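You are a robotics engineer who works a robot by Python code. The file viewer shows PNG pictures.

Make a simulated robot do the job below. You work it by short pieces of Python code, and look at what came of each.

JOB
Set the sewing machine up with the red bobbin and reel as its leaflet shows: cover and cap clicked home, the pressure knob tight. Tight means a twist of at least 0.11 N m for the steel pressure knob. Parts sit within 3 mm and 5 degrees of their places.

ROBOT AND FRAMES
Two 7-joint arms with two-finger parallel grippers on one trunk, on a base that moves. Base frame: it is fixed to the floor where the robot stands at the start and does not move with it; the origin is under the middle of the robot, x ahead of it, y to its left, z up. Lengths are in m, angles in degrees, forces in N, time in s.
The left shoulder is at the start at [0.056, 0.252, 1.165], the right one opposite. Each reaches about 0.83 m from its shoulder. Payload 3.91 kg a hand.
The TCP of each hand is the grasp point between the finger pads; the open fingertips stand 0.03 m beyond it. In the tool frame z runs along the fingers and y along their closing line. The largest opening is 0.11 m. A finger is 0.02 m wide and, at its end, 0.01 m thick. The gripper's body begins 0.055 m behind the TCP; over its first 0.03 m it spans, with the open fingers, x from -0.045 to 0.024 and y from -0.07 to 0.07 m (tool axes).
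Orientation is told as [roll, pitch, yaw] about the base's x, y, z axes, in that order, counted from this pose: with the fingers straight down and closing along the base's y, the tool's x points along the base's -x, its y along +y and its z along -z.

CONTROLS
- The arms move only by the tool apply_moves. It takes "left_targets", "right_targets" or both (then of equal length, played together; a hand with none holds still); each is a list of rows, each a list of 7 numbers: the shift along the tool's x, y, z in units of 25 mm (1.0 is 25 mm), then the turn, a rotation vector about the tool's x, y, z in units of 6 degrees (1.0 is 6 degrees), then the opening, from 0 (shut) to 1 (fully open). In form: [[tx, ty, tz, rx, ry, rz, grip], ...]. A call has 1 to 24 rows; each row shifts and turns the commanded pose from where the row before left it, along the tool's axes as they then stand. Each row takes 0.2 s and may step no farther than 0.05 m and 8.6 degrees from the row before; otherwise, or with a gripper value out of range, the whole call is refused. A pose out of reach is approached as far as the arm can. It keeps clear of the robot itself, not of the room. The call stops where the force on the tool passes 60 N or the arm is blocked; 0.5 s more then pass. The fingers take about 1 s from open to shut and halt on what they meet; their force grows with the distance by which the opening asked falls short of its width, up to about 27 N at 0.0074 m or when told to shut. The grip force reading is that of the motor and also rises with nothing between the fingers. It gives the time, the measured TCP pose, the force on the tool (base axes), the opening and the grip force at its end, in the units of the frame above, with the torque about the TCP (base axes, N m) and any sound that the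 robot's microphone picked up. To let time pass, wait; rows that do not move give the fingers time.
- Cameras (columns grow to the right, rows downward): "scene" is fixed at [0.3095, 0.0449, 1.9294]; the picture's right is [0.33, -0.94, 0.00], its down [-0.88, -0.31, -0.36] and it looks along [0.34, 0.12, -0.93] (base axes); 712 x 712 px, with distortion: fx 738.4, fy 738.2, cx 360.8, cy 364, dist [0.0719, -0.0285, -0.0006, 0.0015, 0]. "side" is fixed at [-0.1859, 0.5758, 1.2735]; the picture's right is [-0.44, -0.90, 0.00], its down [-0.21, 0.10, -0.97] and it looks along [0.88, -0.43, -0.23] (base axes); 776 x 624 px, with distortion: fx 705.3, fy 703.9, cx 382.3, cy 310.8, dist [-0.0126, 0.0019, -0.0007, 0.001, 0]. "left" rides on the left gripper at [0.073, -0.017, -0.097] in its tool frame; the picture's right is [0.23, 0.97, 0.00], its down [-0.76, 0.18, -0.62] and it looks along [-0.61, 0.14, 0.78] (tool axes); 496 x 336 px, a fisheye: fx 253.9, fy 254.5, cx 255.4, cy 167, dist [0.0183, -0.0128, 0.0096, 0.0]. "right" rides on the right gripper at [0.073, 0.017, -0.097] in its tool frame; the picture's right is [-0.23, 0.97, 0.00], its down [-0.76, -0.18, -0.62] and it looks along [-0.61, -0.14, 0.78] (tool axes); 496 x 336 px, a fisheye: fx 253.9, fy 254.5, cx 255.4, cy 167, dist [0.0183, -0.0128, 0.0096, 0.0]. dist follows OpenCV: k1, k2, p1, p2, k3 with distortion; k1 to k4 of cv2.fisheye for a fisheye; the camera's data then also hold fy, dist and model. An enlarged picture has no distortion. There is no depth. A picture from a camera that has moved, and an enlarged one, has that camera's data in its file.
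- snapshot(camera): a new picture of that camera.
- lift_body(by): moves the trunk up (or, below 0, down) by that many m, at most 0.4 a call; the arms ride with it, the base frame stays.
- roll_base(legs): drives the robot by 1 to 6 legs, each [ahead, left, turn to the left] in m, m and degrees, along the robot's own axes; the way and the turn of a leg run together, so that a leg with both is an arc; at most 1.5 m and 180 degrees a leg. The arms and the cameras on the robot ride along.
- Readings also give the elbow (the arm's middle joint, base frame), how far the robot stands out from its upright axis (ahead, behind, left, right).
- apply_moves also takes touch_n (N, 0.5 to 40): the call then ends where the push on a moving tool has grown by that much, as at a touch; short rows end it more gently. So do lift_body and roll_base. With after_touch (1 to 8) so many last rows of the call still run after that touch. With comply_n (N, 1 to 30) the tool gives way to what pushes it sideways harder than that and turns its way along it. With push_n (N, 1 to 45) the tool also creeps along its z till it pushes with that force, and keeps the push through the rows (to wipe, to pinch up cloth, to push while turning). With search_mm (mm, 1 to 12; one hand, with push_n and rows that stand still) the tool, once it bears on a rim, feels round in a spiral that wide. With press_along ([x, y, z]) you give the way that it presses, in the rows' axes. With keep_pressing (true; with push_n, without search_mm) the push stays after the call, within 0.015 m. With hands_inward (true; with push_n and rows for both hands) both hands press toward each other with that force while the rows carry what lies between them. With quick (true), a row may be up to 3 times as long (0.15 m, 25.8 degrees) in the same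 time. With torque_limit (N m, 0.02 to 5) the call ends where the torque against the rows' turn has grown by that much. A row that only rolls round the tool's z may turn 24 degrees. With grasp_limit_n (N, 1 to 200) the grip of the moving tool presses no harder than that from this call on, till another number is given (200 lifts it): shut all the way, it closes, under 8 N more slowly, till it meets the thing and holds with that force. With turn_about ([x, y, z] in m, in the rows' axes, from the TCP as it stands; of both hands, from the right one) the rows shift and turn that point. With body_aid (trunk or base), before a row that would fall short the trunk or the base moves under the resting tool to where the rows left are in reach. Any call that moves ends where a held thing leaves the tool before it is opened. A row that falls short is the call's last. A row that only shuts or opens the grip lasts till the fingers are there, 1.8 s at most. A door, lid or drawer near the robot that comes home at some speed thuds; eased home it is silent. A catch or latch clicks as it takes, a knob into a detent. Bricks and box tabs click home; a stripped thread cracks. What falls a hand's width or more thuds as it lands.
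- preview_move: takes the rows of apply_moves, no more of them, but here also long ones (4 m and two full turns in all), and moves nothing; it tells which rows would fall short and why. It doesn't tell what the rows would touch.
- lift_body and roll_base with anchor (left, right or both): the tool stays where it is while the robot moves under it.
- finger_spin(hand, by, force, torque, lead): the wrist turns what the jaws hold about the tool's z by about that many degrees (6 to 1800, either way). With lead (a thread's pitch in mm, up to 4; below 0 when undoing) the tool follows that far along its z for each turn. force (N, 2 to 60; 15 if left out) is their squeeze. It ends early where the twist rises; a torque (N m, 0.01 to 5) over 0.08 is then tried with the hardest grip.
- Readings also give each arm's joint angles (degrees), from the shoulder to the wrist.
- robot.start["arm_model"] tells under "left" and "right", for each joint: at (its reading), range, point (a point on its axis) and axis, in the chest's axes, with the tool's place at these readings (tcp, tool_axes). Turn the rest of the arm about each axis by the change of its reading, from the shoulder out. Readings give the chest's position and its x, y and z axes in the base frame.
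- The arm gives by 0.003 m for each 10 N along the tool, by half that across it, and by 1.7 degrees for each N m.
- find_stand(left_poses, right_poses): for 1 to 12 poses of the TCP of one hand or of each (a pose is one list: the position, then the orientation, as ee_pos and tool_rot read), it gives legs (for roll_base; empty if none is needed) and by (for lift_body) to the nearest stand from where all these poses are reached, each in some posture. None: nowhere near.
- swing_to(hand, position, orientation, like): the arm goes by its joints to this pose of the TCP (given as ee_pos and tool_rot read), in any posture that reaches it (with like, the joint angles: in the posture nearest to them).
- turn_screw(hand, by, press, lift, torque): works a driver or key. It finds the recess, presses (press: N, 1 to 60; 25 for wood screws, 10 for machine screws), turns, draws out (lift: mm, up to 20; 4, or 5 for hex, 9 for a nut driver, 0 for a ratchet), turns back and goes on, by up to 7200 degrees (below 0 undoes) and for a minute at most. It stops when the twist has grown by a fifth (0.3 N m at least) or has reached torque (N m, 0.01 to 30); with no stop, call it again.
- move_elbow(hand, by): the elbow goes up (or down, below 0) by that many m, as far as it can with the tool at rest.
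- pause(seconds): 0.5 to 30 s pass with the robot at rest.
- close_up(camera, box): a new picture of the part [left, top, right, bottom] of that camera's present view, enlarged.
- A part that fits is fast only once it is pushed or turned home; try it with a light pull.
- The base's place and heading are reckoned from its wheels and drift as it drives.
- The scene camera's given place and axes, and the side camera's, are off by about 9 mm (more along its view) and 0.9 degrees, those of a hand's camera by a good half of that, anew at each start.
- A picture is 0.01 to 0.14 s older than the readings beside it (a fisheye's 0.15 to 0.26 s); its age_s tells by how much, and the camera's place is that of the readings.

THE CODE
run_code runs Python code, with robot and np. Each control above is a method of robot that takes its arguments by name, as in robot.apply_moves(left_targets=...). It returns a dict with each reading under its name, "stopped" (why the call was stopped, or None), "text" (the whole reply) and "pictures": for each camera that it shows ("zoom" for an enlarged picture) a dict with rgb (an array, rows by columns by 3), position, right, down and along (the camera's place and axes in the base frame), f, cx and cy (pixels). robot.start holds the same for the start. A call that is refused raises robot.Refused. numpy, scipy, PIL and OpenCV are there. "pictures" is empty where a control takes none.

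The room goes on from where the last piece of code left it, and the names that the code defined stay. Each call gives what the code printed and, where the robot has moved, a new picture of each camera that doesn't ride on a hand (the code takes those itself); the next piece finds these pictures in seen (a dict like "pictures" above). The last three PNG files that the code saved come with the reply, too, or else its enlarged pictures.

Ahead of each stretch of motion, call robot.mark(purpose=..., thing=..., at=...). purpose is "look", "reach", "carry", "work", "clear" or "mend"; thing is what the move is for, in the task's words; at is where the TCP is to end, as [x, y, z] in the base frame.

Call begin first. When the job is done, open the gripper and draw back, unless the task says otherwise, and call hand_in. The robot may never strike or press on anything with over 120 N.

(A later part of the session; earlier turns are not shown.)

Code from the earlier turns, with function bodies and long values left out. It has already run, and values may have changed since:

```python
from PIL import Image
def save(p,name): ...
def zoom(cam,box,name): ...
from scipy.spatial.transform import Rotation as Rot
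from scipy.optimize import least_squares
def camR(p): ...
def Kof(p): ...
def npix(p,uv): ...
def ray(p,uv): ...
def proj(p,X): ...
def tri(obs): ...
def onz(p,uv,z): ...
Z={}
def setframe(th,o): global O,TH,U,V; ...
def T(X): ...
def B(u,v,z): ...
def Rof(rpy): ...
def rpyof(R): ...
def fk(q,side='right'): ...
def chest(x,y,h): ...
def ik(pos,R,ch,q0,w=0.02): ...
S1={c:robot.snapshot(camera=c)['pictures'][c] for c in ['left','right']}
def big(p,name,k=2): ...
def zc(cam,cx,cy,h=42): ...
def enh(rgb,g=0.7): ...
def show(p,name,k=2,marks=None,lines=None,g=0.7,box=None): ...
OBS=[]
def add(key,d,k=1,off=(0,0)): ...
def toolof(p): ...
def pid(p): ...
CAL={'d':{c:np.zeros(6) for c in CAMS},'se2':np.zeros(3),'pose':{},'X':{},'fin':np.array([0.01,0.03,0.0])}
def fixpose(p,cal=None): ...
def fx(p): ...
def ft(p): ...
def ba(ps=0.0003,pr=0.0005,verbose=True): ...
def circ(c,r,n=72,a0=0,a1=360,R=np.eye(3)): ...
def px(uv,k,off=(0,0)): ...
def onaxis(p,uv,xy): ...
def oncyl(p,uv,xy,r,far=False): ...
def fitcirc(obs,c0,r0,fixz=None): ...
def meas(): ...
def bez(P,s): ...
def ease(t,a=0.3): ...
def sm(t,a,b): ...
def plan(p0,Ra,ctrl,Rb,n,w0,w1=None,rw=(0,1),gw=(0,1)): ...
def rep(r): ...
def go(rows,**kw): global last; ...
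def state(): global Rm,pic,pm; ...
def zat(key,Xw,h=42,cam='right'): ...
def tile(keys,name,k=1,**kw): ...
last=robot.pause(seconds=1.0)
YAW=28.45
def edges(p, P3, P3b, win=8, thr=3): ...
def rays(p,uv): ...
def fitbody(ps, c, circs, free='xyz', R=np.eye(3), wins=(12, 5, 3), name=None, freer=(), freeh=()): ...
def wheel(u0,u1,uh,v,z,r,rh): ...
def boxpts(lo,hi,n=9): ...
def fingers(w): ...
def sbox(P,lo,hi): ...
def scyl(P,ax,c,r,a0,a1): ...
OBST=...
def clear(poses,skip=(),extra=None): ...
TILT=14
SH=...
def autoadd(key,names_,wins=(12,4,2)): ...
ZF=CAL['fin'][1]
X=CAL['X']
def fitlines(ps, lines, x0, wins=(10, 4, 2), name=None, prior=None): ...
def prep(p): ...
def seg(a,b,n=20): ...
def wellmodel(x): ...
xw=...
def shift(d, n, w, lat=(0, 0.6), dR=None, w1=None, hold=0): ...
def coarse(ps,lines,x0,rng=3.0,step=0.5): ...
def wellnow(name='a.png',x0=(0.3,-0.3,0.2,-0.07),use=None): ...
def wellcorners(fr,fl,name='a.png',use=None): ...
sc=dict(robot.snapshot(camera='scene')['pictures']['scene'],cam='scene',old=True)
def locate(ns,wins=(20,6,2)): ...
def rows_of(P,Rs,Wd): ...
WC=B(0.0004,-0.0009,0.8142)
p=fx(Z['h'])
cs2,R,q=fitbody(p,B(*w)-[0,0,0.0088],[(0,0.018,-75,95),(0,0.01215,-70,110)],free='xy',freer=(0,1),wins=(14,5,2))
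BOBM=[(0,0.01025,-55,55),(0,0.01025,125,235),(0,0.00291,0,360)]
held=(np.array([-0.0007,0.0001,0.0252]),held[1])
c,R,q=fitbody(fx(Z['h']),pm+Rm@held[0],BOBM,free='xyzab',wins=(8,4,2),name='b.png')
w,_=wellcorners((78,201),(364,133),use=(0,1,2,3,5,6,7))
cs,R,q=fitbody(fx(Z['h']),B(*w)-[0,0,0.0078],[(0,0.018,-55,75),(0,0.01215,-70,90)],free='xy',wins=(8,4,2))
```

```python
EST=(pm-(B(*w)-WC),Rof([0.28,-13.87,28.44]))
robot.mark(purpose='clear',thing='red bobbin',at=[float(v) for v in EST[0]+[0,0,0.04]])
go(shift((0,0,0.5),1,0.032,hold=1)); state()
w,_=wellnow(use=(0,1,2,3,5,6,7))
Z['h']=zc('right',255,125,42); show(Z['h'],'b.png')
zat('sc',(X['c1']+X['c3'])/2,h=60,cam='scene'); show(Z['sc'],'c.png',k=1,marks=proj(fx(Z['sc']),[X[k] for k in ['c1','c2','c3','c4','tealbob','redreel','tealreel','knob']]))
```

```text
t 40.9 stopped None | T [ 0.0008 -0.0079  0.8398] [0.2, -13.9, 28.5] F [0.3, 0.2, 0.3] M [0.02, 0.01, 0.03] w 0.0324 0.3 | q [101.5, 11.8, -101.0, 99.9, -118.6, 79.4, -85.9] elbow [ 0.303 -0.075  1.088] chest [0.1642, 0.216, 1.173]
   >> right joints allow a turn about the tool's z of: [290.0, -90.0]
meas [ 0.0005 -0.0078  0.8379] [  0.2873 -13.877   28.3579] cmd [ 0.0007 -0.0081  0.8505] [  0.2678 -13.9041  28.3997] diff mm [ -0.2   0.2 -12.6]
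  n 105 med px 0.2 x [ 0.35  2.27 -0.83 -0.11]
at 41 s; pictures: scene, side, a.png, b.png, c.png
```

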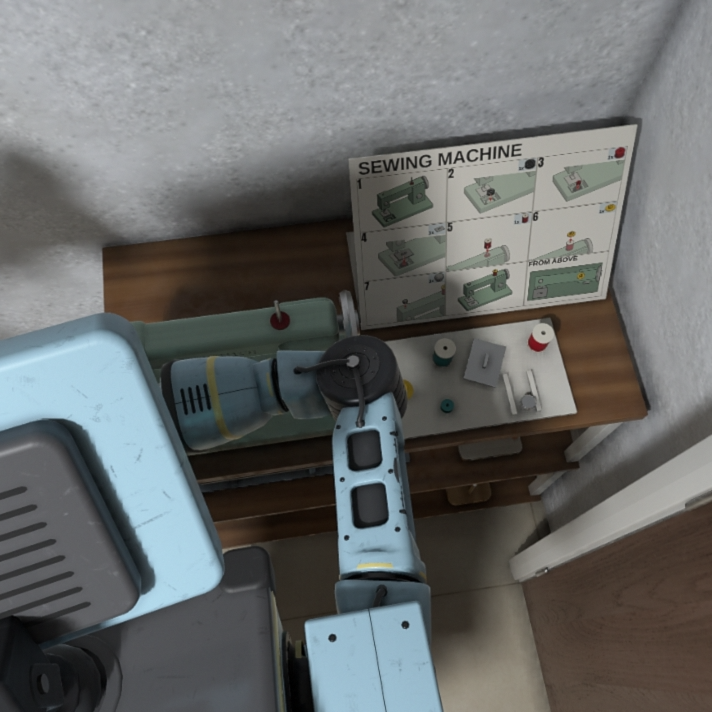

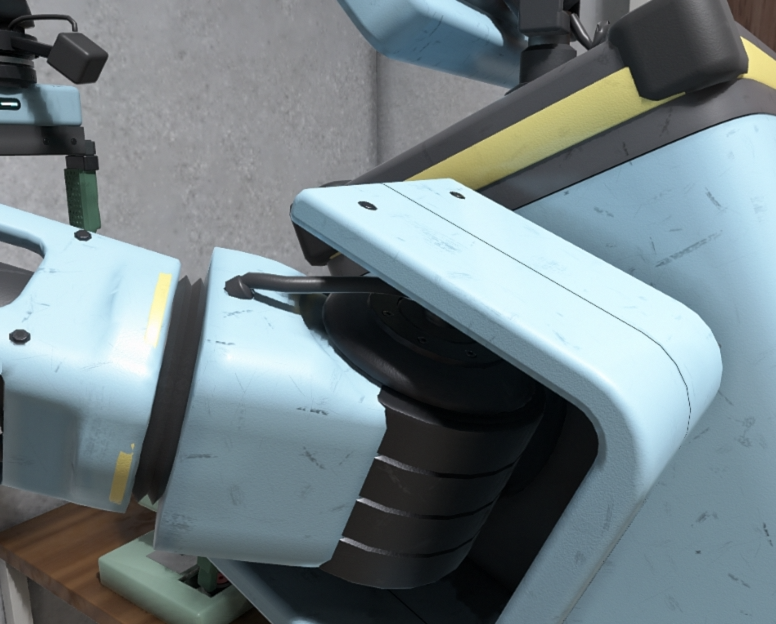

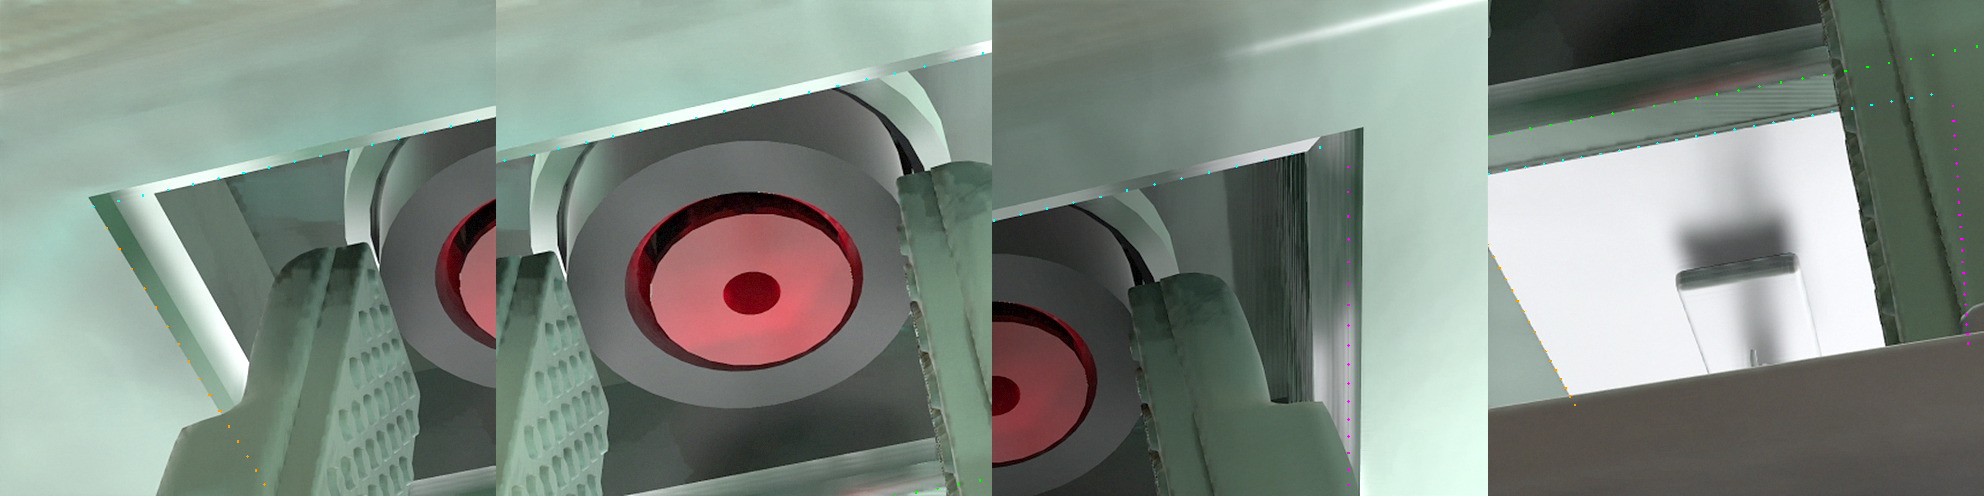

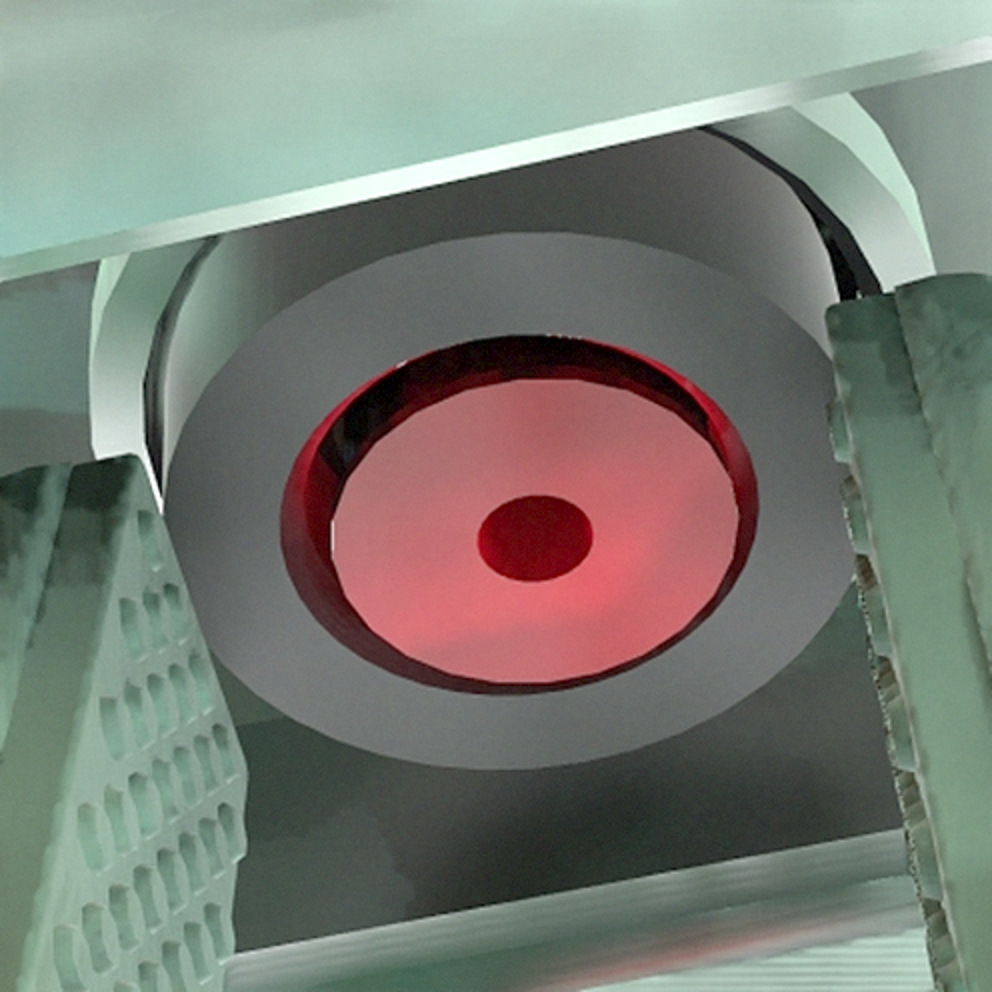

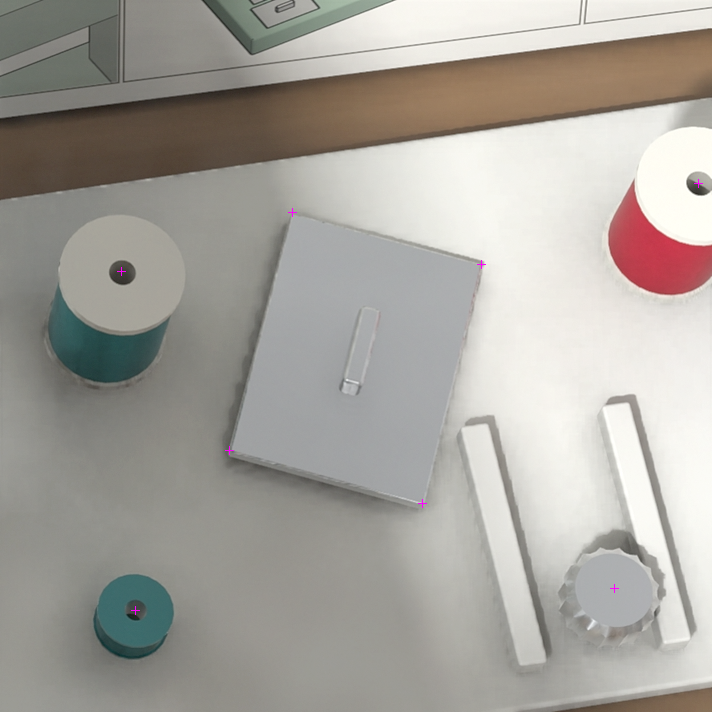

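```python
cvc=np.mean([X[k] for k in ['c1','c2','c3','c4']],0); la=(X['c1']+X['c2']-X['c3']-X['c4'])/2; cva=np.degrees(np.arctan2(la[1],la[0])); print(T(cvc),np.linalg.norm(la),np.linalg.norm((X['c1']+X['c4']-X['c3']-X['c2'])/2),cva)
def coverlines(c,R,hl,hw,th=None):
    f=lambda P:c+(np.array(P)*1e-3)@R.T
    return [f(seg([-hl,-hw,0],[hl,-hw,0])),f(seg([-hl,hw,0],[hl,hw,0])),f(seg([-hl,-hw,0],[-hl,hw,0])),f(seg([hl,-hw,0],[hl,hw,0]))]
Rcv=Rot.from_euler('z',cva,degrees=True).as_matrix()
HB=cvc+boxpts([-0.012,-0.003,0],[0.012,0.003,0.008],6)@Rcv.T; PB=cvc+boxpts([-0.0375,-0.0275,-0.003],[0.0375,0.0275,0],12)@Rcv.T
ims=[show(Z['sd_tray'],None,k=4,box=[280,200,480,324],lines=[proj(fx(Z['sd_tray']),l) for l in (HB,PB)]),show(Z['r2_cover'],None,k=1,lines=[proj(fx(Z['r2_cover']),l) for l in (HB,PB)])]
Image.fromarray(np.hstack([np.array(i) for i in ims])).save('a.png')
trr=T(X['redreel']); OBST['redreel']=lambda P:scyl(P,2,trr[:2],0.0174,0.78,trr[2])
lb=T(onz(fx(sc),(480,315),0.783)); lt=T(tri([(fx(sc),(636,126)),(fx(dict(S1['right'],cam='right')),(62,241))])[0]); print('leaflet',lb,lt)
ln=np.array([0,-(lt[2]-lb[2]),lt[1]-lb[1]]); ln/=np.linalg.norm(ln); OBST['leaf']=lambda P:np.maximum((P-lb)@ln,np.maximum(0.32-P[:,0],P[:,2]-lt[2]))
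Rg=Rof([0,-TILT,cva+90-180-180+180]); print(rpyof(Rg),rpyof(Rg)[2]-YAW, Rg[:,1]@la/np.linalg.norm(la))
```

```text
[0.5279 0.0433 0.7905] 0.07456705514144445 0.05457040790815427 3.124416317333788
leaflet [0.5398 0.1318 0.783 ] [0.7537 0.2761 1.0471]
[  0.     -14.     -86.8756] -115.32558368266622 0.9999999773498804
at 41 s; pictures: a.png
```

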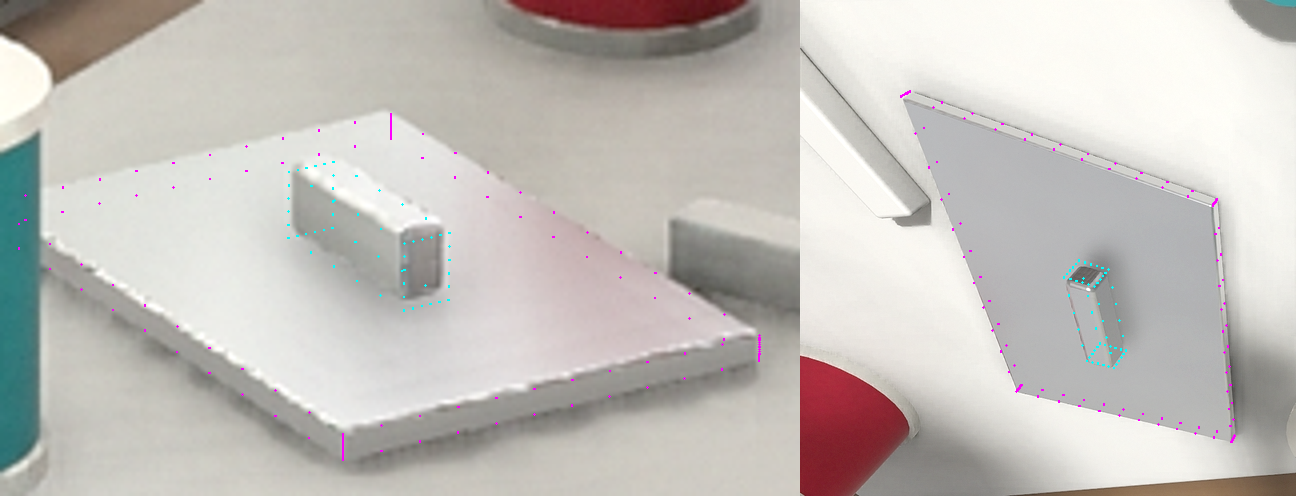

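```python
g=cvc+[0,0,0.0034]-Rg@[0.0005,0,ZF]; pre=g+[0,0,0.022]; p0=EST[0]
ctrl=[p0+[0,0,0.05],p0+[0,0,0.06]-V*0.01,B(0.0,-0.08,0.89),B(0.3,-0.08,0.89),B(0.50,-0.06,0.90),pre+[0,0,0.06]+U*0.01,pre+[0,0,0.04],pre]
PP=plan(p0,EST[1],ctrl,Rg,90,0.036,rw=(0.17,0.97)); cl=clear(list(zip(*PP))); print(cl)
PL=plan(p0,EST[1],ctrl,Rg,23,0.0324,0.038,rw=(0.17,0.97),gw=(0.2,0.3)); rows=rows_of(*PL); print(T(PL[0])[[1,2,3,4,5,-7,-6,-5,-4,-3,-2,-1]]); print(np.linalg.norm(np.array(rows)[:,3:6],axis=1).max()*6)
pv=robot.preview_move(right_targets=rows)['text']; print(pv)
if cl[0][2]>6 and 'every row is in reach' in pv:
    robot.mark(purpose='reach',thing='cover',at=[float(v) for v in g])
    go(rows+[[0]*6+[rows[-1][6]]]); CMD=(PL[0][-1],PL[1][-1]); state()
    show(pic,'a.png',marks=proj(fx(pic),[X[k] for k in ['cap','tealreel','redreel','c1','c2','c3','c4','knob','tealbob']]))
```

```text
[('bulge', 'dial', 7.7), ('hous', 'wheel', 16.9), ('bulge', 'head', 18.3), ('bulge', 'arm', 22.6), ('cube', 'wheel', 23.6)]
[[ 0.001  -0.0077  0.8408]
 [ 0.001  -0.008   0.8492]
 [ 0.0016 -0.0102  0.8629]
 [ 0.0092 -0.0186  0.878 ]
 [ 0.0302 -0.0295  0.8855]
 [ 0.4694  0.0005  0.8929]
 [ 0.4957  0.0158  0.8895]
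 [ 0.5139  0.0313  0.8827]
 [ 0.5216  0.0429  0.8697]
 [ 0.522   0.046   0.8562]
 [ 0.5218  0.0462  0.8479]
 [ 0.5218  0.0462  0.8451]]
8.361106097012415
every row is in reach
t 45.8 stopped None | T [0.5233 0.0471 0.848 ] [-0.1, -14.1, -86.8] F [0.2, 0.0, 0.6] M [0.01, -0.02, 0.0] w 0.0361 0.1 | q [100.2, 62.7, -93.4, 80.2, -103.7, 83.7, -43.7] elbow [ 0.547 -0.219  1.123] chest [0.1644, 0.2161, 1.1728]
   >> right joints allow a turn about the tool's z of: [210.0, -130.0]
meas [0.5218 0.0471 0.8468] [ -0.1379 -14.1261 -86.8338] cmd [0.5218 0.0462 0.8451] [  0.     -14.     -86.8756] diff mm [0.1 0.9 1.7]
at 46 s; pictures: scene, side, a.png
```

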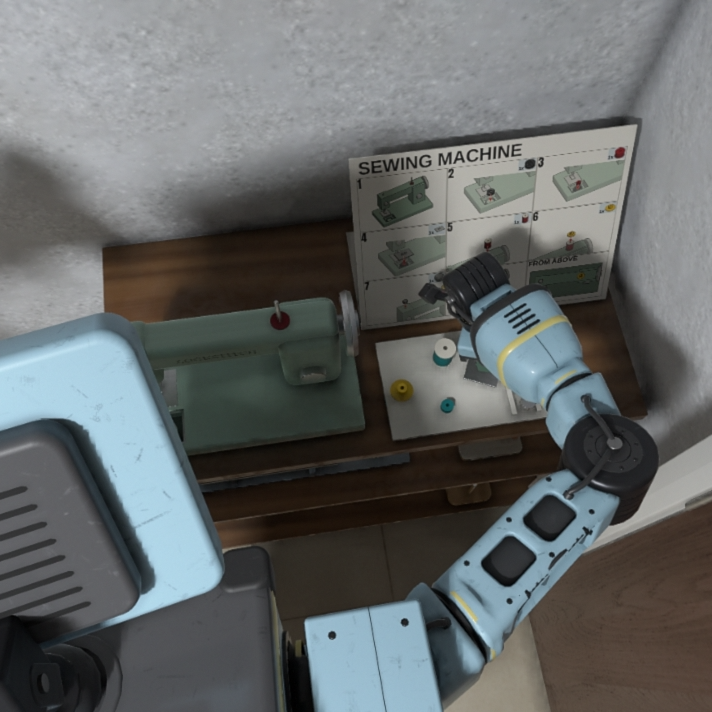

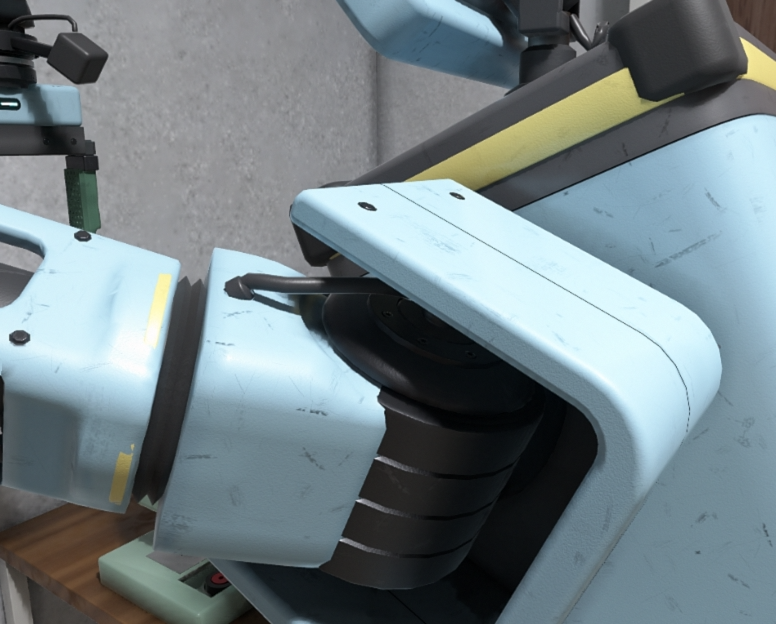

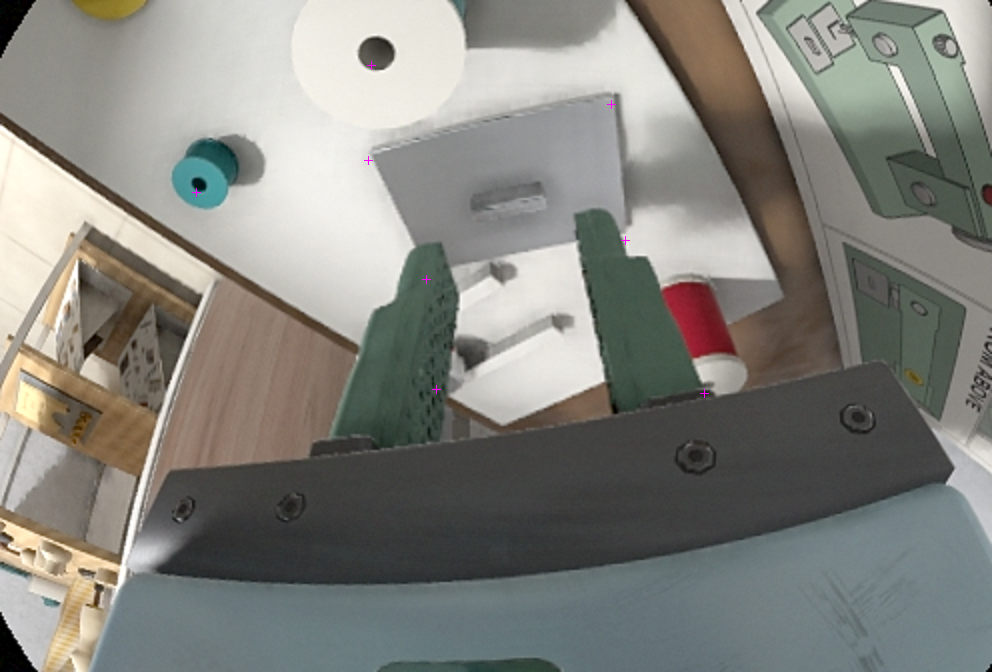

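```python
SH['tealreel']=SH['redreel']=[(0,0.017,95,265),(0,0.00365,0,360)]
zat('c_1',X['c1']*0.8+cvc*0.2); zat('c_4',X['c4']*0.8+cvc*0.2); zat('c_m',cvc+(X['c2']+X['c3']-2*cvc)*0.2); zat('c_t',X['tealreel']); zat('c_tb',X['tealbob'])
tile(['c_4','c_1'],'a.png',k=2,g=1); tile(['c_m','c_t','c_tb'],'b.png',g=1)
```

```text
at 46 s; pictures: a.png, b.png
```

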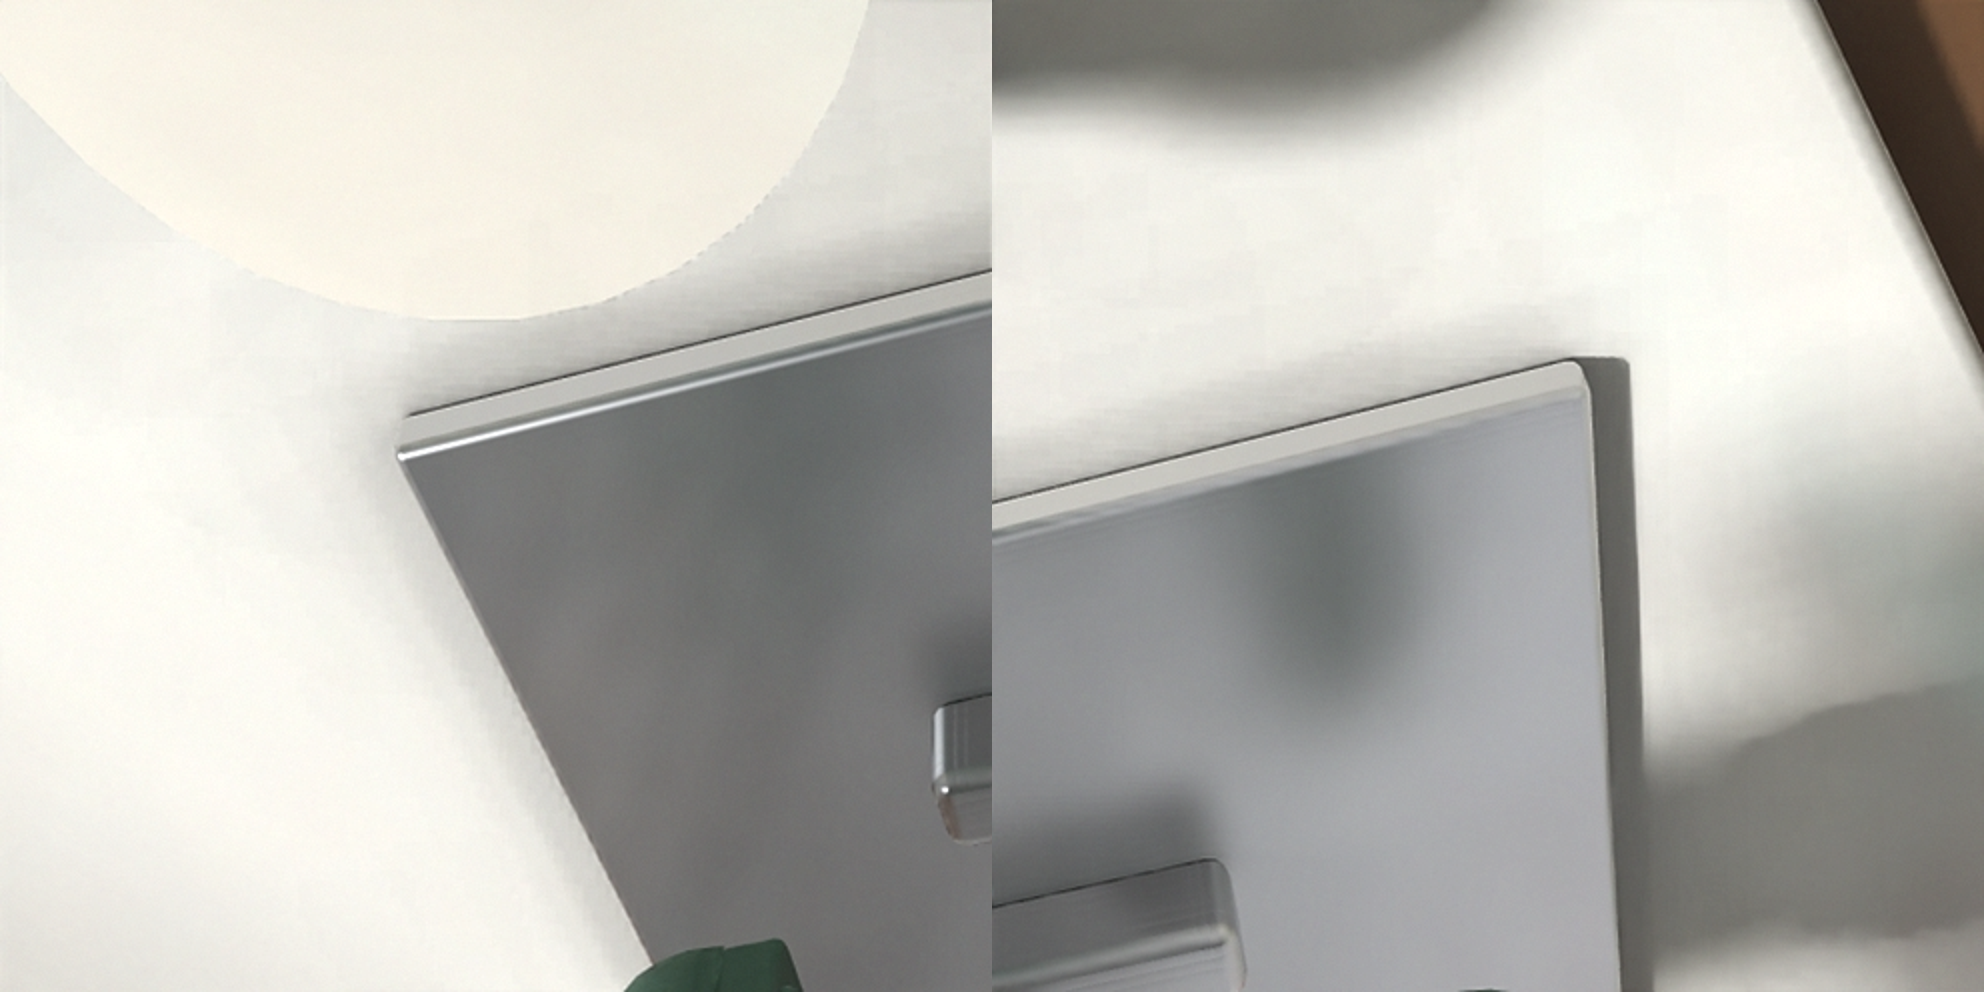

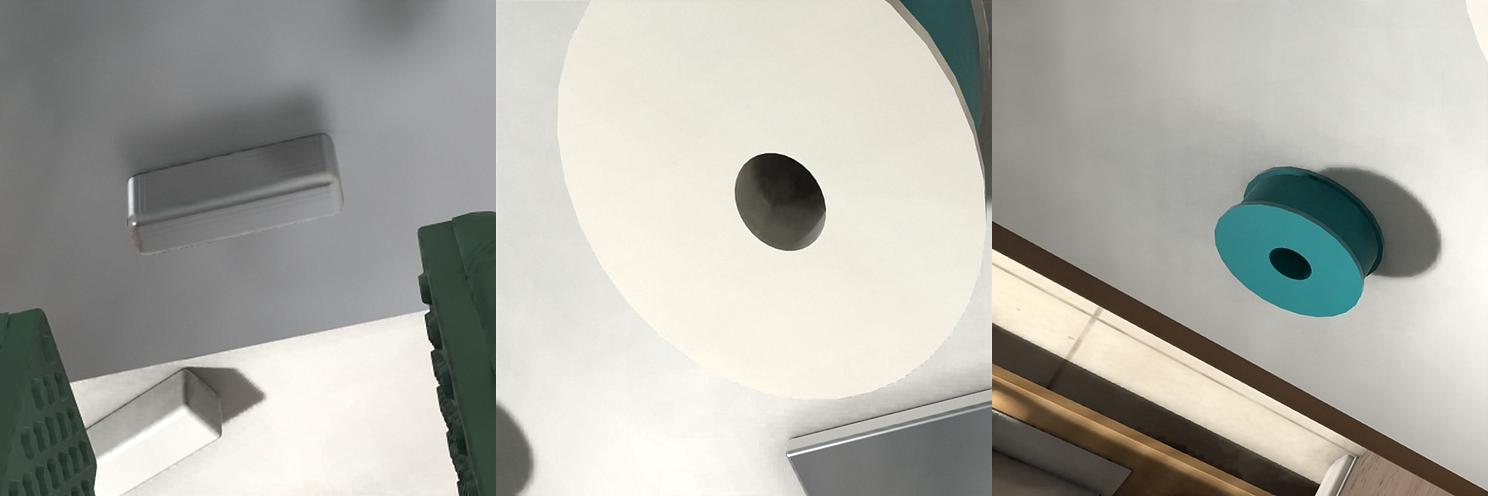

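```python
def seedadd(key,n,uv,sh=None,wins=(6,2)):
    p=fx(Z[key]); c,_,q=fitbody(p,onz(p,uv,X[n][2]),sh or SH[n],free='xy',freer=tuple(range(len(sh or SH[n]))),wins=wins); add(key,{n:proj(p,c)[0]}); return (p,X[n],OBS[-1][2])
ob=[seedadd('c_t','tealreel',(284,202),[(0,0.00365,0,360)]),seedadd('c_tb','tealbob',(298,264))]
add('c_4',{'c4':(395,454)},2); add('c_1',{'c1':(1590-992,394)},2)
ob+=[(fx(Z['c_4']),X['c4'],OBS[-2][2]),(fx(Z['c_1']),X['c1'],OBS[-1][2])]
s=least_squares(lambda d:np.concatenate([proj(p,x+d*1e-3)[0]-uv for p,x,uv in ob]),np.zeros(3)); print(s.x@np.array([U,V,[0,0,1]]).T,s.fun)
ba(ps=0.0008,pr=0.001,verbose=False); X=CAL['X']; print(CAL['d']['right'],CAL['fin']); ZF=CAL['fin'][1]
for p_ in CAL['pose']: print(p_[0],np.array(p_[1:4]),(CAL['pose'][p_][:3]*1e3).round(2),np.degrees(CAL['pose'][p_][3:]).round(3))
cvc=np.mean([X[k] for k in ['c1','c2','c3','c4']],0); print('cover',T(cvc),'well',T(np.mean([X[k] for k in ['FL','FR','BL','BR']],0)))
def coversil(c,R,cam,hl=37.5,hw=27.5,rr=0.7):
    # cover frame: x along the long side, y away from the camera
    o=R.T@(cam-c)*1e3; out=[]; a,b=hl-rr,hw-rr
    for A_,B_,outw in [([-a,-b,-3+rr],[a,-b,-3+rr],[0,-1,-1]),([-a,b,-rr],[a,b,-rr],[0,1,1]),([-a,-b,-rr],[-a,b,-rr],[-1,0,0]),([a,-b,-rr],[a,b,-rr],[1,0,0])]:
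        L=seg(A_,B_,30); n=np.cross(np.subtract(B_,A_),L[0]-o); n/=np.linalg.norm(n); n*=np.sign(n@outw); out.append(c+((L+n*rr)*1e-3)@R.T)
    return out
def covermodel(c0,R0_,cam):
    def pose(x): return c0+(x[:3]*1e-3)@np.array([U,V,[0,0,1]]), R0_@Rot.from_euler('zxy',[x[3],x[4],x[5]],degrees=True).as_matrix()
    return pose,lambda x:coversil(*pose(x),cam,x[6],x[7])
ps=[prep(fx(Z[k])) for k in ['c_4','c_m','c_1']]; Rcv=Rot.from_euler('z',cva+180,degrees=True).as_matrix()
pose,mod=covermodel(cvc,Rcv,ps[0]['position'])
xc=fitlines(ps,mod,[0,0,0,0,0,0,37.5,27.5],wins=(5,3,2),name='a.png',prior=np.array([.01,.01,30,.01,30,30,.01,.01]))
cv,Rcv=pose(xc); e=CAL['pose'][pid(Z['c_4'])]; ptrue=pm+e[:3]; print('hand',T(ptrue),'cover',T(cv),'in tool',Rm.T@(cv-ptrue))
```

```text
fit n 90 med mm 0.001 circs [(0.0, np.float64(3.57))]
  fit n 175 med mm 0.005 circs [(0.0, np.float64(10.14)), (0.0, np.float64(2.89))]
[-0.6696  1.6651 -1.7902] [-0.5525  1.7603 -0.7803  0.605   0.9772 -1.6593  0.3549 -1.2328]
[-0.0011  0.0022  0.0028  0.0085  0.0021 -0.0024] [0.0099 0.0304 0.0007]
left [0.3124 0.5451 1.3179] [ 0.11 -0.18 -0.21] [ 0.002 -0.002 -0.013]
left [0.3284 0.2121 1.3174] [-0.05  0.07  0.08] [ 0.001 -0.002  0.006]
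right [ 0.3441 -0.0935  1.3612] [ 0.04 -0.08  0.05] [-0.026 -0.008  0.001]
right [0.477  0.2857 1.3607] [-0.45 -0.11  0.4 ] [ 0.017  0.013 -0.035]
right [0.5844 0.0341 0.9009] [ 1.28 -0.46  0.11] [ 0.006 -0.001 -0.016]
right [0.5858 0.0339 0.9003] [-0.56  0.22 -0.81] [0.003 0.013 0.002]
right [0.589  0.0358 0.9277] [0.08 0.86 0.83] [ 0.013 -0.012  0.007]
right [0.6795 0.0603 0.952 ] [-0.06 -0.41 -0.65] [-0.017  0.005  0.018]
right [0.6857 0.1501 0.9414] [ 0.4   0.31 -1.09] [ 0.005 -0.004  0.016]
right [0.6932 0.1473 0.9002] [-0.15  0.77  0.21] [0.006 0.004 0.007]
right [0.828  0.091  0.9232] [-0.35 -0.87  1.02] [0.001 0.017 0.004]
cover [0.5282 0.0439 0.7889] well [-0.0004 -0.0002  0.8118]
  n 97 med px 0.02 x [-0.32 -0.02 -0.    0.19  0.   -0.   37.53 27.77]
hand [0.5224 0.0464 0.8478] cover [0.5279 0.0439 0.7889] in tool [0.0085 0.0002 0.0586]
at 46 s; pictures: a.png
```

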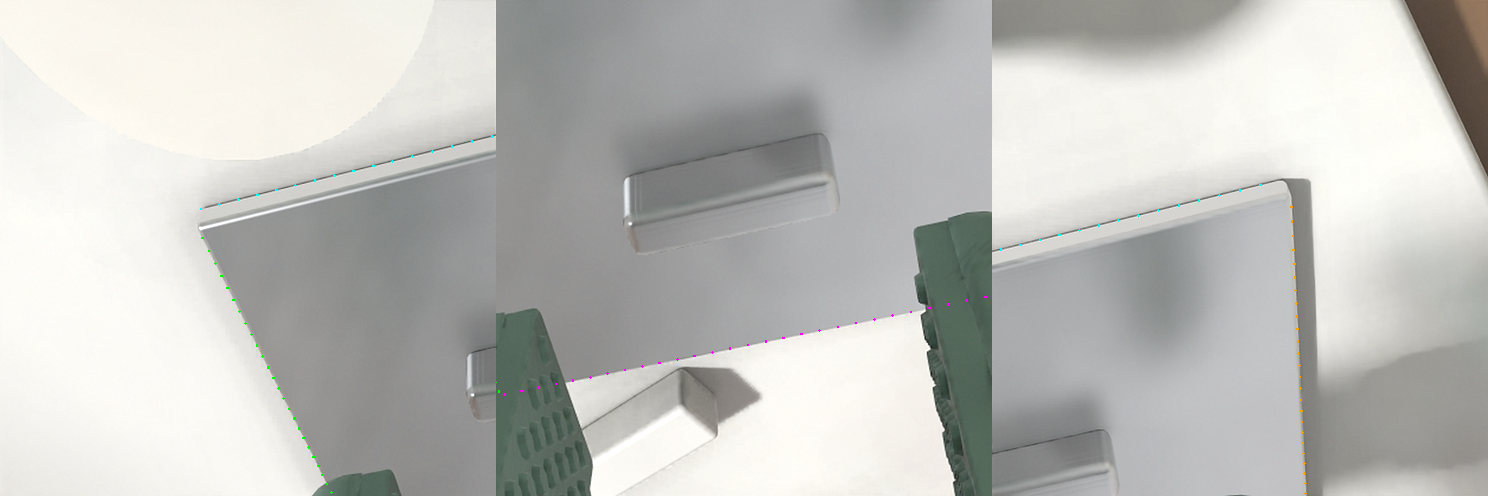

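```python
wc=np.mean([X[k] for k in ['FL','FR','BL','BR']],0)
xw=fitlines([prep(fx(Z[k])) for k in ['sd_well','r1_well','l1_well','l_well']],wellmodel,np.r_[0,0,0,xw[3:]],wins=(3,2))
Rg=Rof([0,-TILT,cva+xc[3]-90]); g=cv+[0,0,0.0034]-Rg@[0.0008,0,ZF]; dd=(T(g)-T(ptrue))*1e3; print(dd)
Rnow=Rot.from_matrix([Rm,Rof(last['right_tool_rot'])]).mean().as_matrix()
go(shift(dd,5,0.036,dR=Rg@Rnow.T,hold=1),touch_n=4); state()
def covernow(c0,R0_,name='a.png',free_tilt=False,dims=(37.53,27.77),co=True):
    for k,o in (('c_a',[-30,-20,0]),('c_m',[0,10,0]),('c_b',[30,-20,0])): zat(k,c0+R0_@np.array(o)*1e-3)
    ps=[prep(fx(Z[k])) for k in ['c_b','c_m','c_a']]; pose,mod=covermodel(c0,R0_,ps[0]['position']); m=lambda x:mod(np.r_[x,dims]); t=.01 if free_tilt else 30
    x=fitlines(ps,m,coarse(ps,m,np.zeros(6)) if co else np.zeros(6),wins=(8,4,2),name=name,prior=np.array([.01,.01,.01,.01,t,t])); return pose(x)
c,R=covernow(cv,Rcv); print('in tool',Rm.T@(c-pm),'lowest corner above plate',((pm+Rm@[0.01,0,ZF])-c)[2]*1e3, 'yaw diff',np.degrees(np.arcsin(R[:,1]@Rm[:,1])))
```

```text
n 797 med px 0.25 x [  0.13  -0.01   0.37   0.16  38.12  28.06 -16.34  22.7   34.58  30.05  96.7 ]
[ -0.4582   0.2401 -25.772 ]
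t 47.9 stopped stopped in row 6 (right hand): the force on the tool changed by as much as was asked; the commanded pose now lies on the row's line, as far along as the tool got | T [0.5217 0.0484 0.8235] [0.4, -14.0, -86.9] F [0.7, 1.4, -0.2] M [-0.01, -0.01, -0.02] w 0.0361 0.3 | q [99.1, 61.7, -96.1, 78.6, -103.7, 79.6, -43.2] elbow [ 0.545 -0.216  1.117] chest [0.1643, 0.216, 1.1728]
   >> right joints allow a turn about the tool's z of: [210.0, -130.0]
   >> stopped in row 6 (right hand): the force on the tool changed by as much as was asked; the commanded pose now lies on the row's line, as far along as the tool got
meas [0.5213 0.0468 0.8227] [  0.404  -13.922  -86.9135] cmd [0.5218 0.0462 0.8451] [  0.     -14.     -86.8756] diff mm [ -0.5   0.6 -22.4]
  n 77 med px 0.06 x [-0.65 -0.38  0.6  -0.07  0.1   0.  ]
in tool [ 0.0014 -0.0007  0.0339] lowest corner above plate 1.24259316488462 yaw diff 0.05886814501314655
at 48 s; pictures: scene, side, a.png
```

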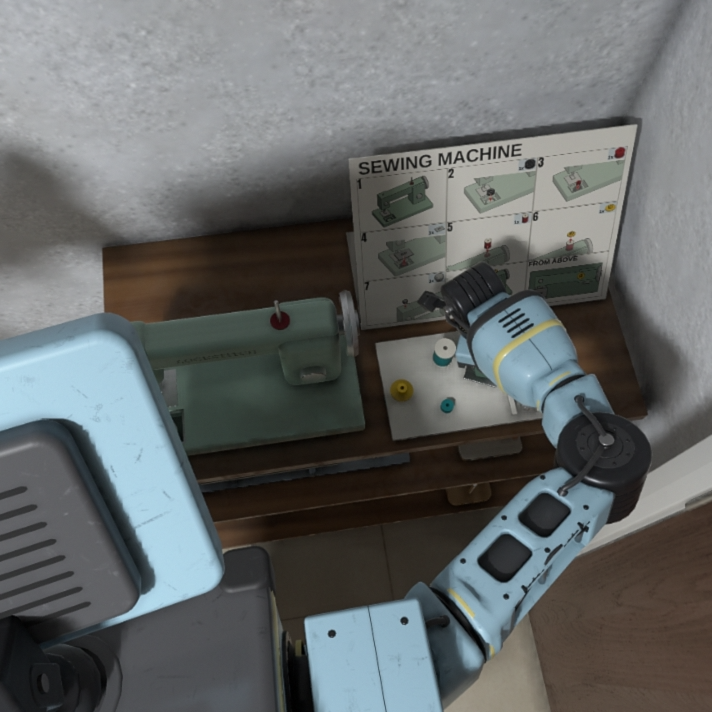

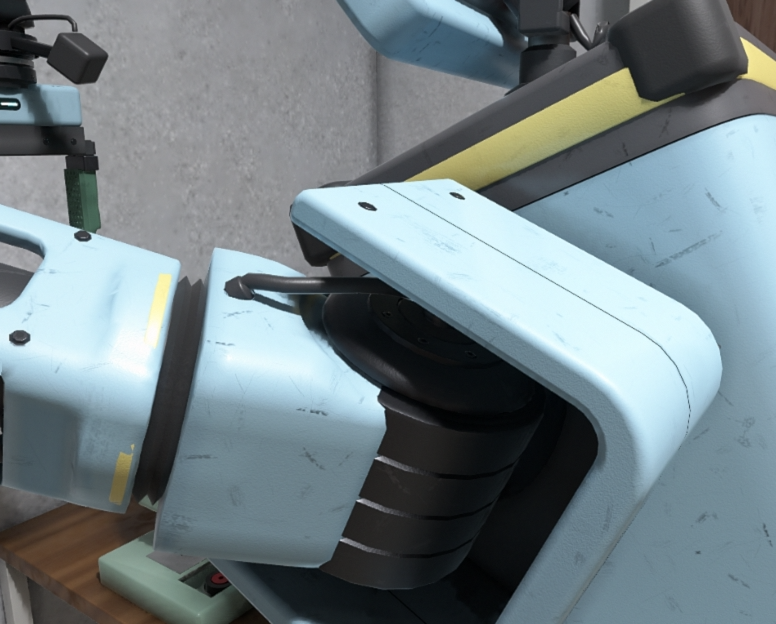

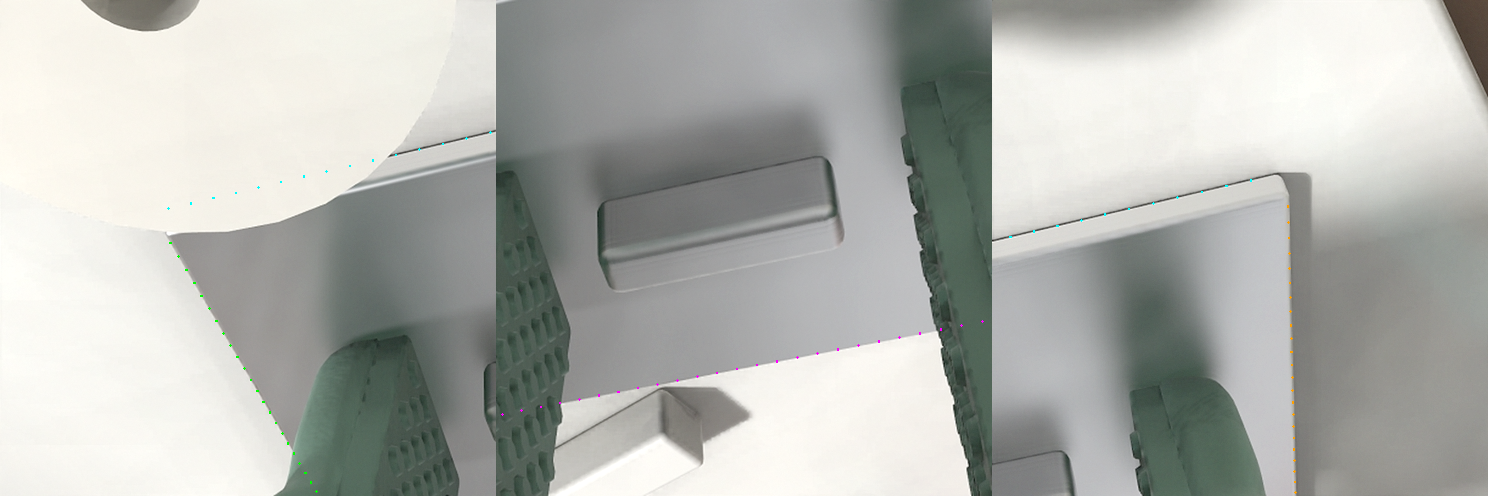

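```python
go([[0]*7],grasp_limit_n=200); state()
c,R=covernow(c,R,free_tilt=True); print('in tool',Rm.T@(c-pm),'normal',R[:,2], 'yaw diff',np.degrees(np.arcsin(R[:,1]@Rm[:,1])),T(c))
held=(Rm.T@(c-pm),Rm.T@R)
```

```text
t 48.4 stopped None | T [0.5217 0.0484 0.8236] [0.3, -14.0, -86.7] F [0.8, -0.3, -0.3] M [-0.02, 0.02, 0.02] w 0.0231 27.3 | q [99.1, 61.7, -96.1, 78.6, -103.7, 79.7, -43.2] elbow [ 0.545 -0.216  1.117] chest [0.1644, 0.216, 1.1728]
   >> right joints allow a turn about the tool's z of: [210.0, -130.0]
meas [0.5214 0.0468 0.8227] [  0.3426 -13.9237 -86.9136] cmd [0.5218 0.0462 0.8451] [  0.     -14.     -86.8756] diff mm [ -0.4   0.5 -22.4]
  n 75 med px 0.04 x [ 0.31  0.57 -0.02  0.01 -0.04 -0.02]
in tool [ 0.0014 -0.      0.0339] normal [0.0004 0.0011 1.    ] yaw diff 0.08305414943798729 [0.5276 0.0441 0.7895]
at 48 s; pictures: scene, side, a.png
```

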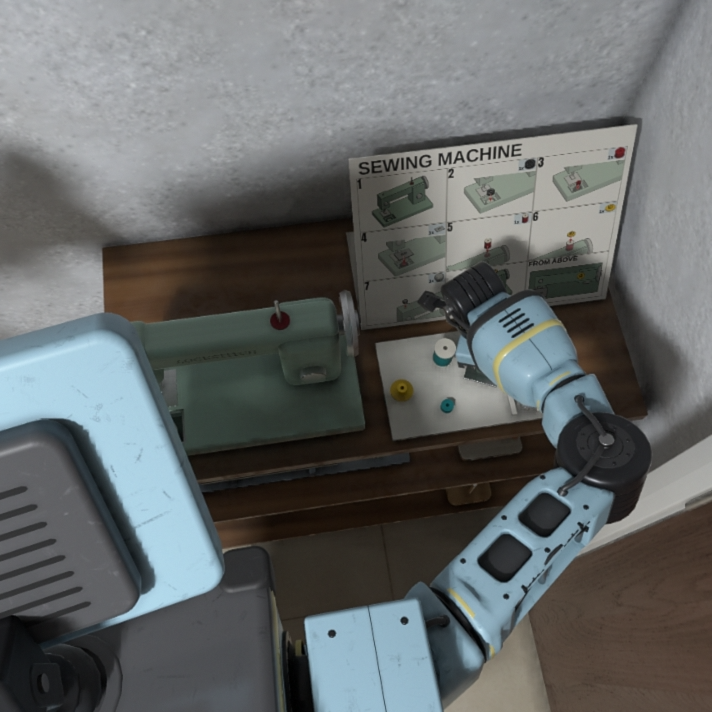

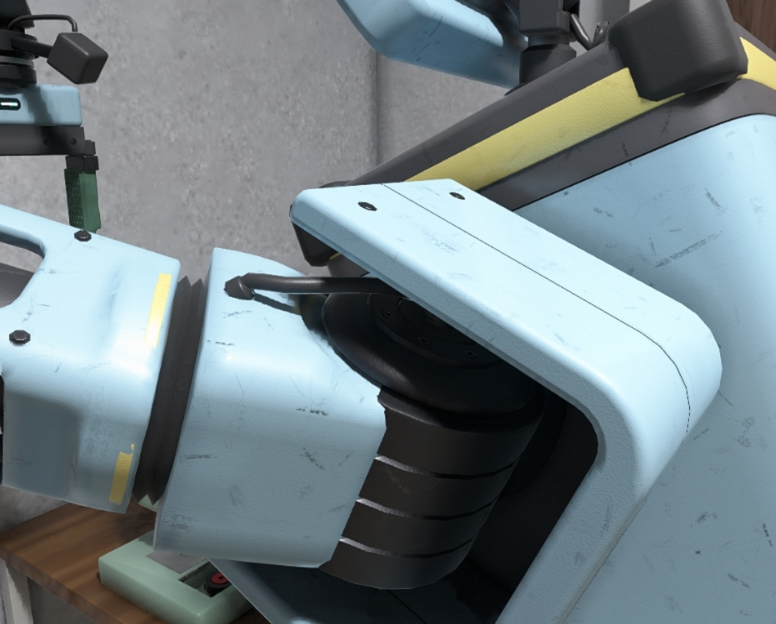

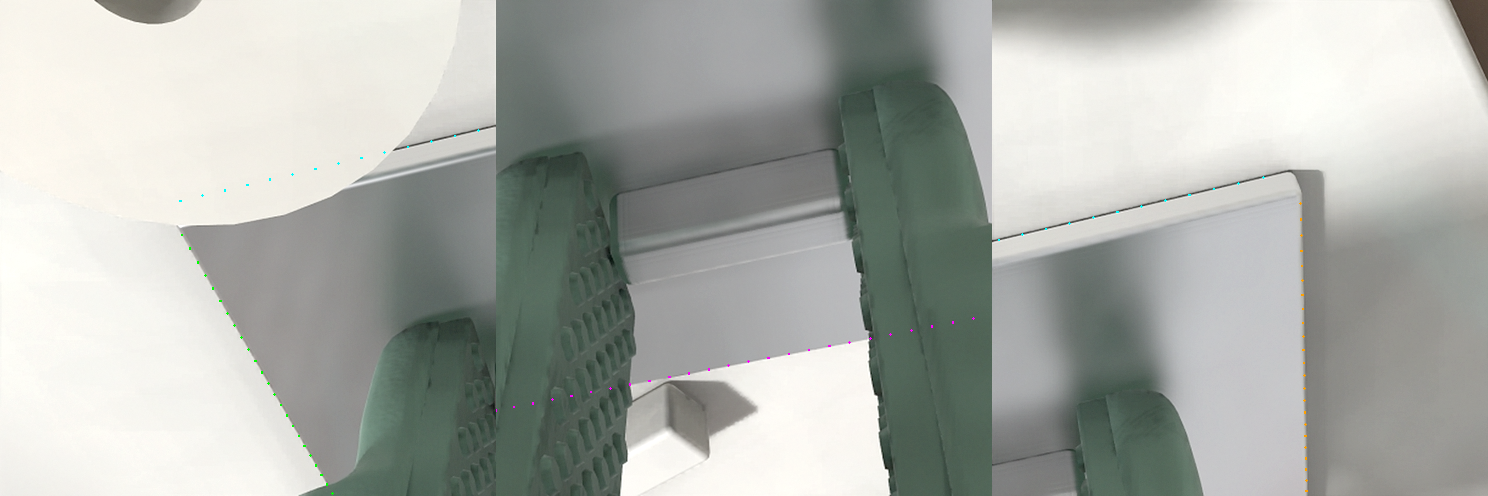

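```python
HELD=held[0]+boxpts([-0.0376,-0.0278,-0.003],[0.0376,0.0278,0],12)@held[1].T
Rt=Rot.from_euler('z',YAW-90,degrees=True).as_matrix()@held[1].T; WC=wc+U*0.0004-V*0.0003+[0,0,0.0005]
p0=pm-(c-cv)*[0,0,1]; hov=WC+[0,0,0.003+0.007]-Rt@held[0]
ctrl=[p0+[0,0,0.05],p0+[0,0,0.08]+U*0.01,B(0.50,-0.07,0.905),B(0.28,-0.08,0.895),B(-0.01,-0.07,0.89),hov+[0,0,0.03]-V*0.02,hov+[0,0,0.02]-V*0.003,hov]
PP=plan(p0,Rm,ctrl,Rt,90,0.024,rw=(0.07,0.86)); cl=clear(list(zip(*PP)),extra=HELD); print(cl)
PL=plan(p0,Rm,ctrl,Rt,23,0,rw=(0.07,0.86)); rows=rows_of(*PL); print(T(PL[0])[[1,2,3,4,5,6,-5,-4,-3,-2,-1]]); print(np.linalg.norm(np.array(rows)[:,3:6],axis=1).max()*6)
if cl[0][2]>5:
    robot.mark(purpose='carry',thing='cover',at=[float(v) for v in WC-Rt@held[0]])
    go(rows+[[0]*7]); CMD=(PL[0][-1],PL[1][-1]); state()
    c,R=covernow(pm+Rm@held[0],Rm@held[1],free_tilt=True,co=False,name='b.png'); print('in tool',Rm.T@(c-pm),'normal',R[:,2],T(c))
    w,wy=wellnow(use=(0,1,2,5,6,7,8))
```

```text
[('bulge', 'dial', 6.7), ('held', 'pdial', 15.2), ('held', 'teal', 16.1), ('hous', 'wheel', 17.3), ('bulge', 'head', 17.7)]
[[ 0.5214  0.0468  0.8249]
 [ 0.5215  0.0466  0.8332]
 [ 0.5217  0.0451  0.847 ]
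 [ 0.5185  0.0379  0.8644]
 [ 0.5049  0.0229  0.8785]
 [ 0.4809  0.0063  0.8866]
 [ 0.0219 -0.0296  0.8796]
 [ 0.0061 -0.02    0.8742]
 [ 0.0004 -0.0111  0.8657]
 [ 0.0001 -0.0077  0.8582]
 [ 0.0001 -0.0072  0.8555]]
8.453382443426003
t 53.5 stopped None | T [ 0.0002 -0.0057  0.8553] [0.2, -13.5, 28.1] F [0.1, 0.0, -0.7] M [0.02, 0.01, -0.02] w 0.0231 27.2 | q [102.6, 12.1, -99.0, 100.4, -116.8, 81.4, -86.5] elbow [ 0.304 -0.073  1.095] chest [0.1643, 0.2161, 1.173]
   >> right joints allow a turn about the tool's z of: [290.0, -90.0]
meas [ 0.0007 -0.0075  0.8546] [  0.244  -13.485   28.0792] cmd [ 0.0001 -0.0072  0.8555] [  0.3674 -13.863   28.2789] diff mm [ 0.6 -0.3 -0.9]
  n 82 med px 0.22 x [ 0.03 -0.03 -0.    0.03 -0.12  0.02]
in tool [ 0.0015 -0.      0.0339] normal [0.0068 0.0057 1.    ] [ 0.0007 -0.001   0.8213]
  n 77 med px 0.22 x [ 0.52  1.96  3.07 -0.11]
at 54 s; pictures: scene, side, b.png, a.png
```

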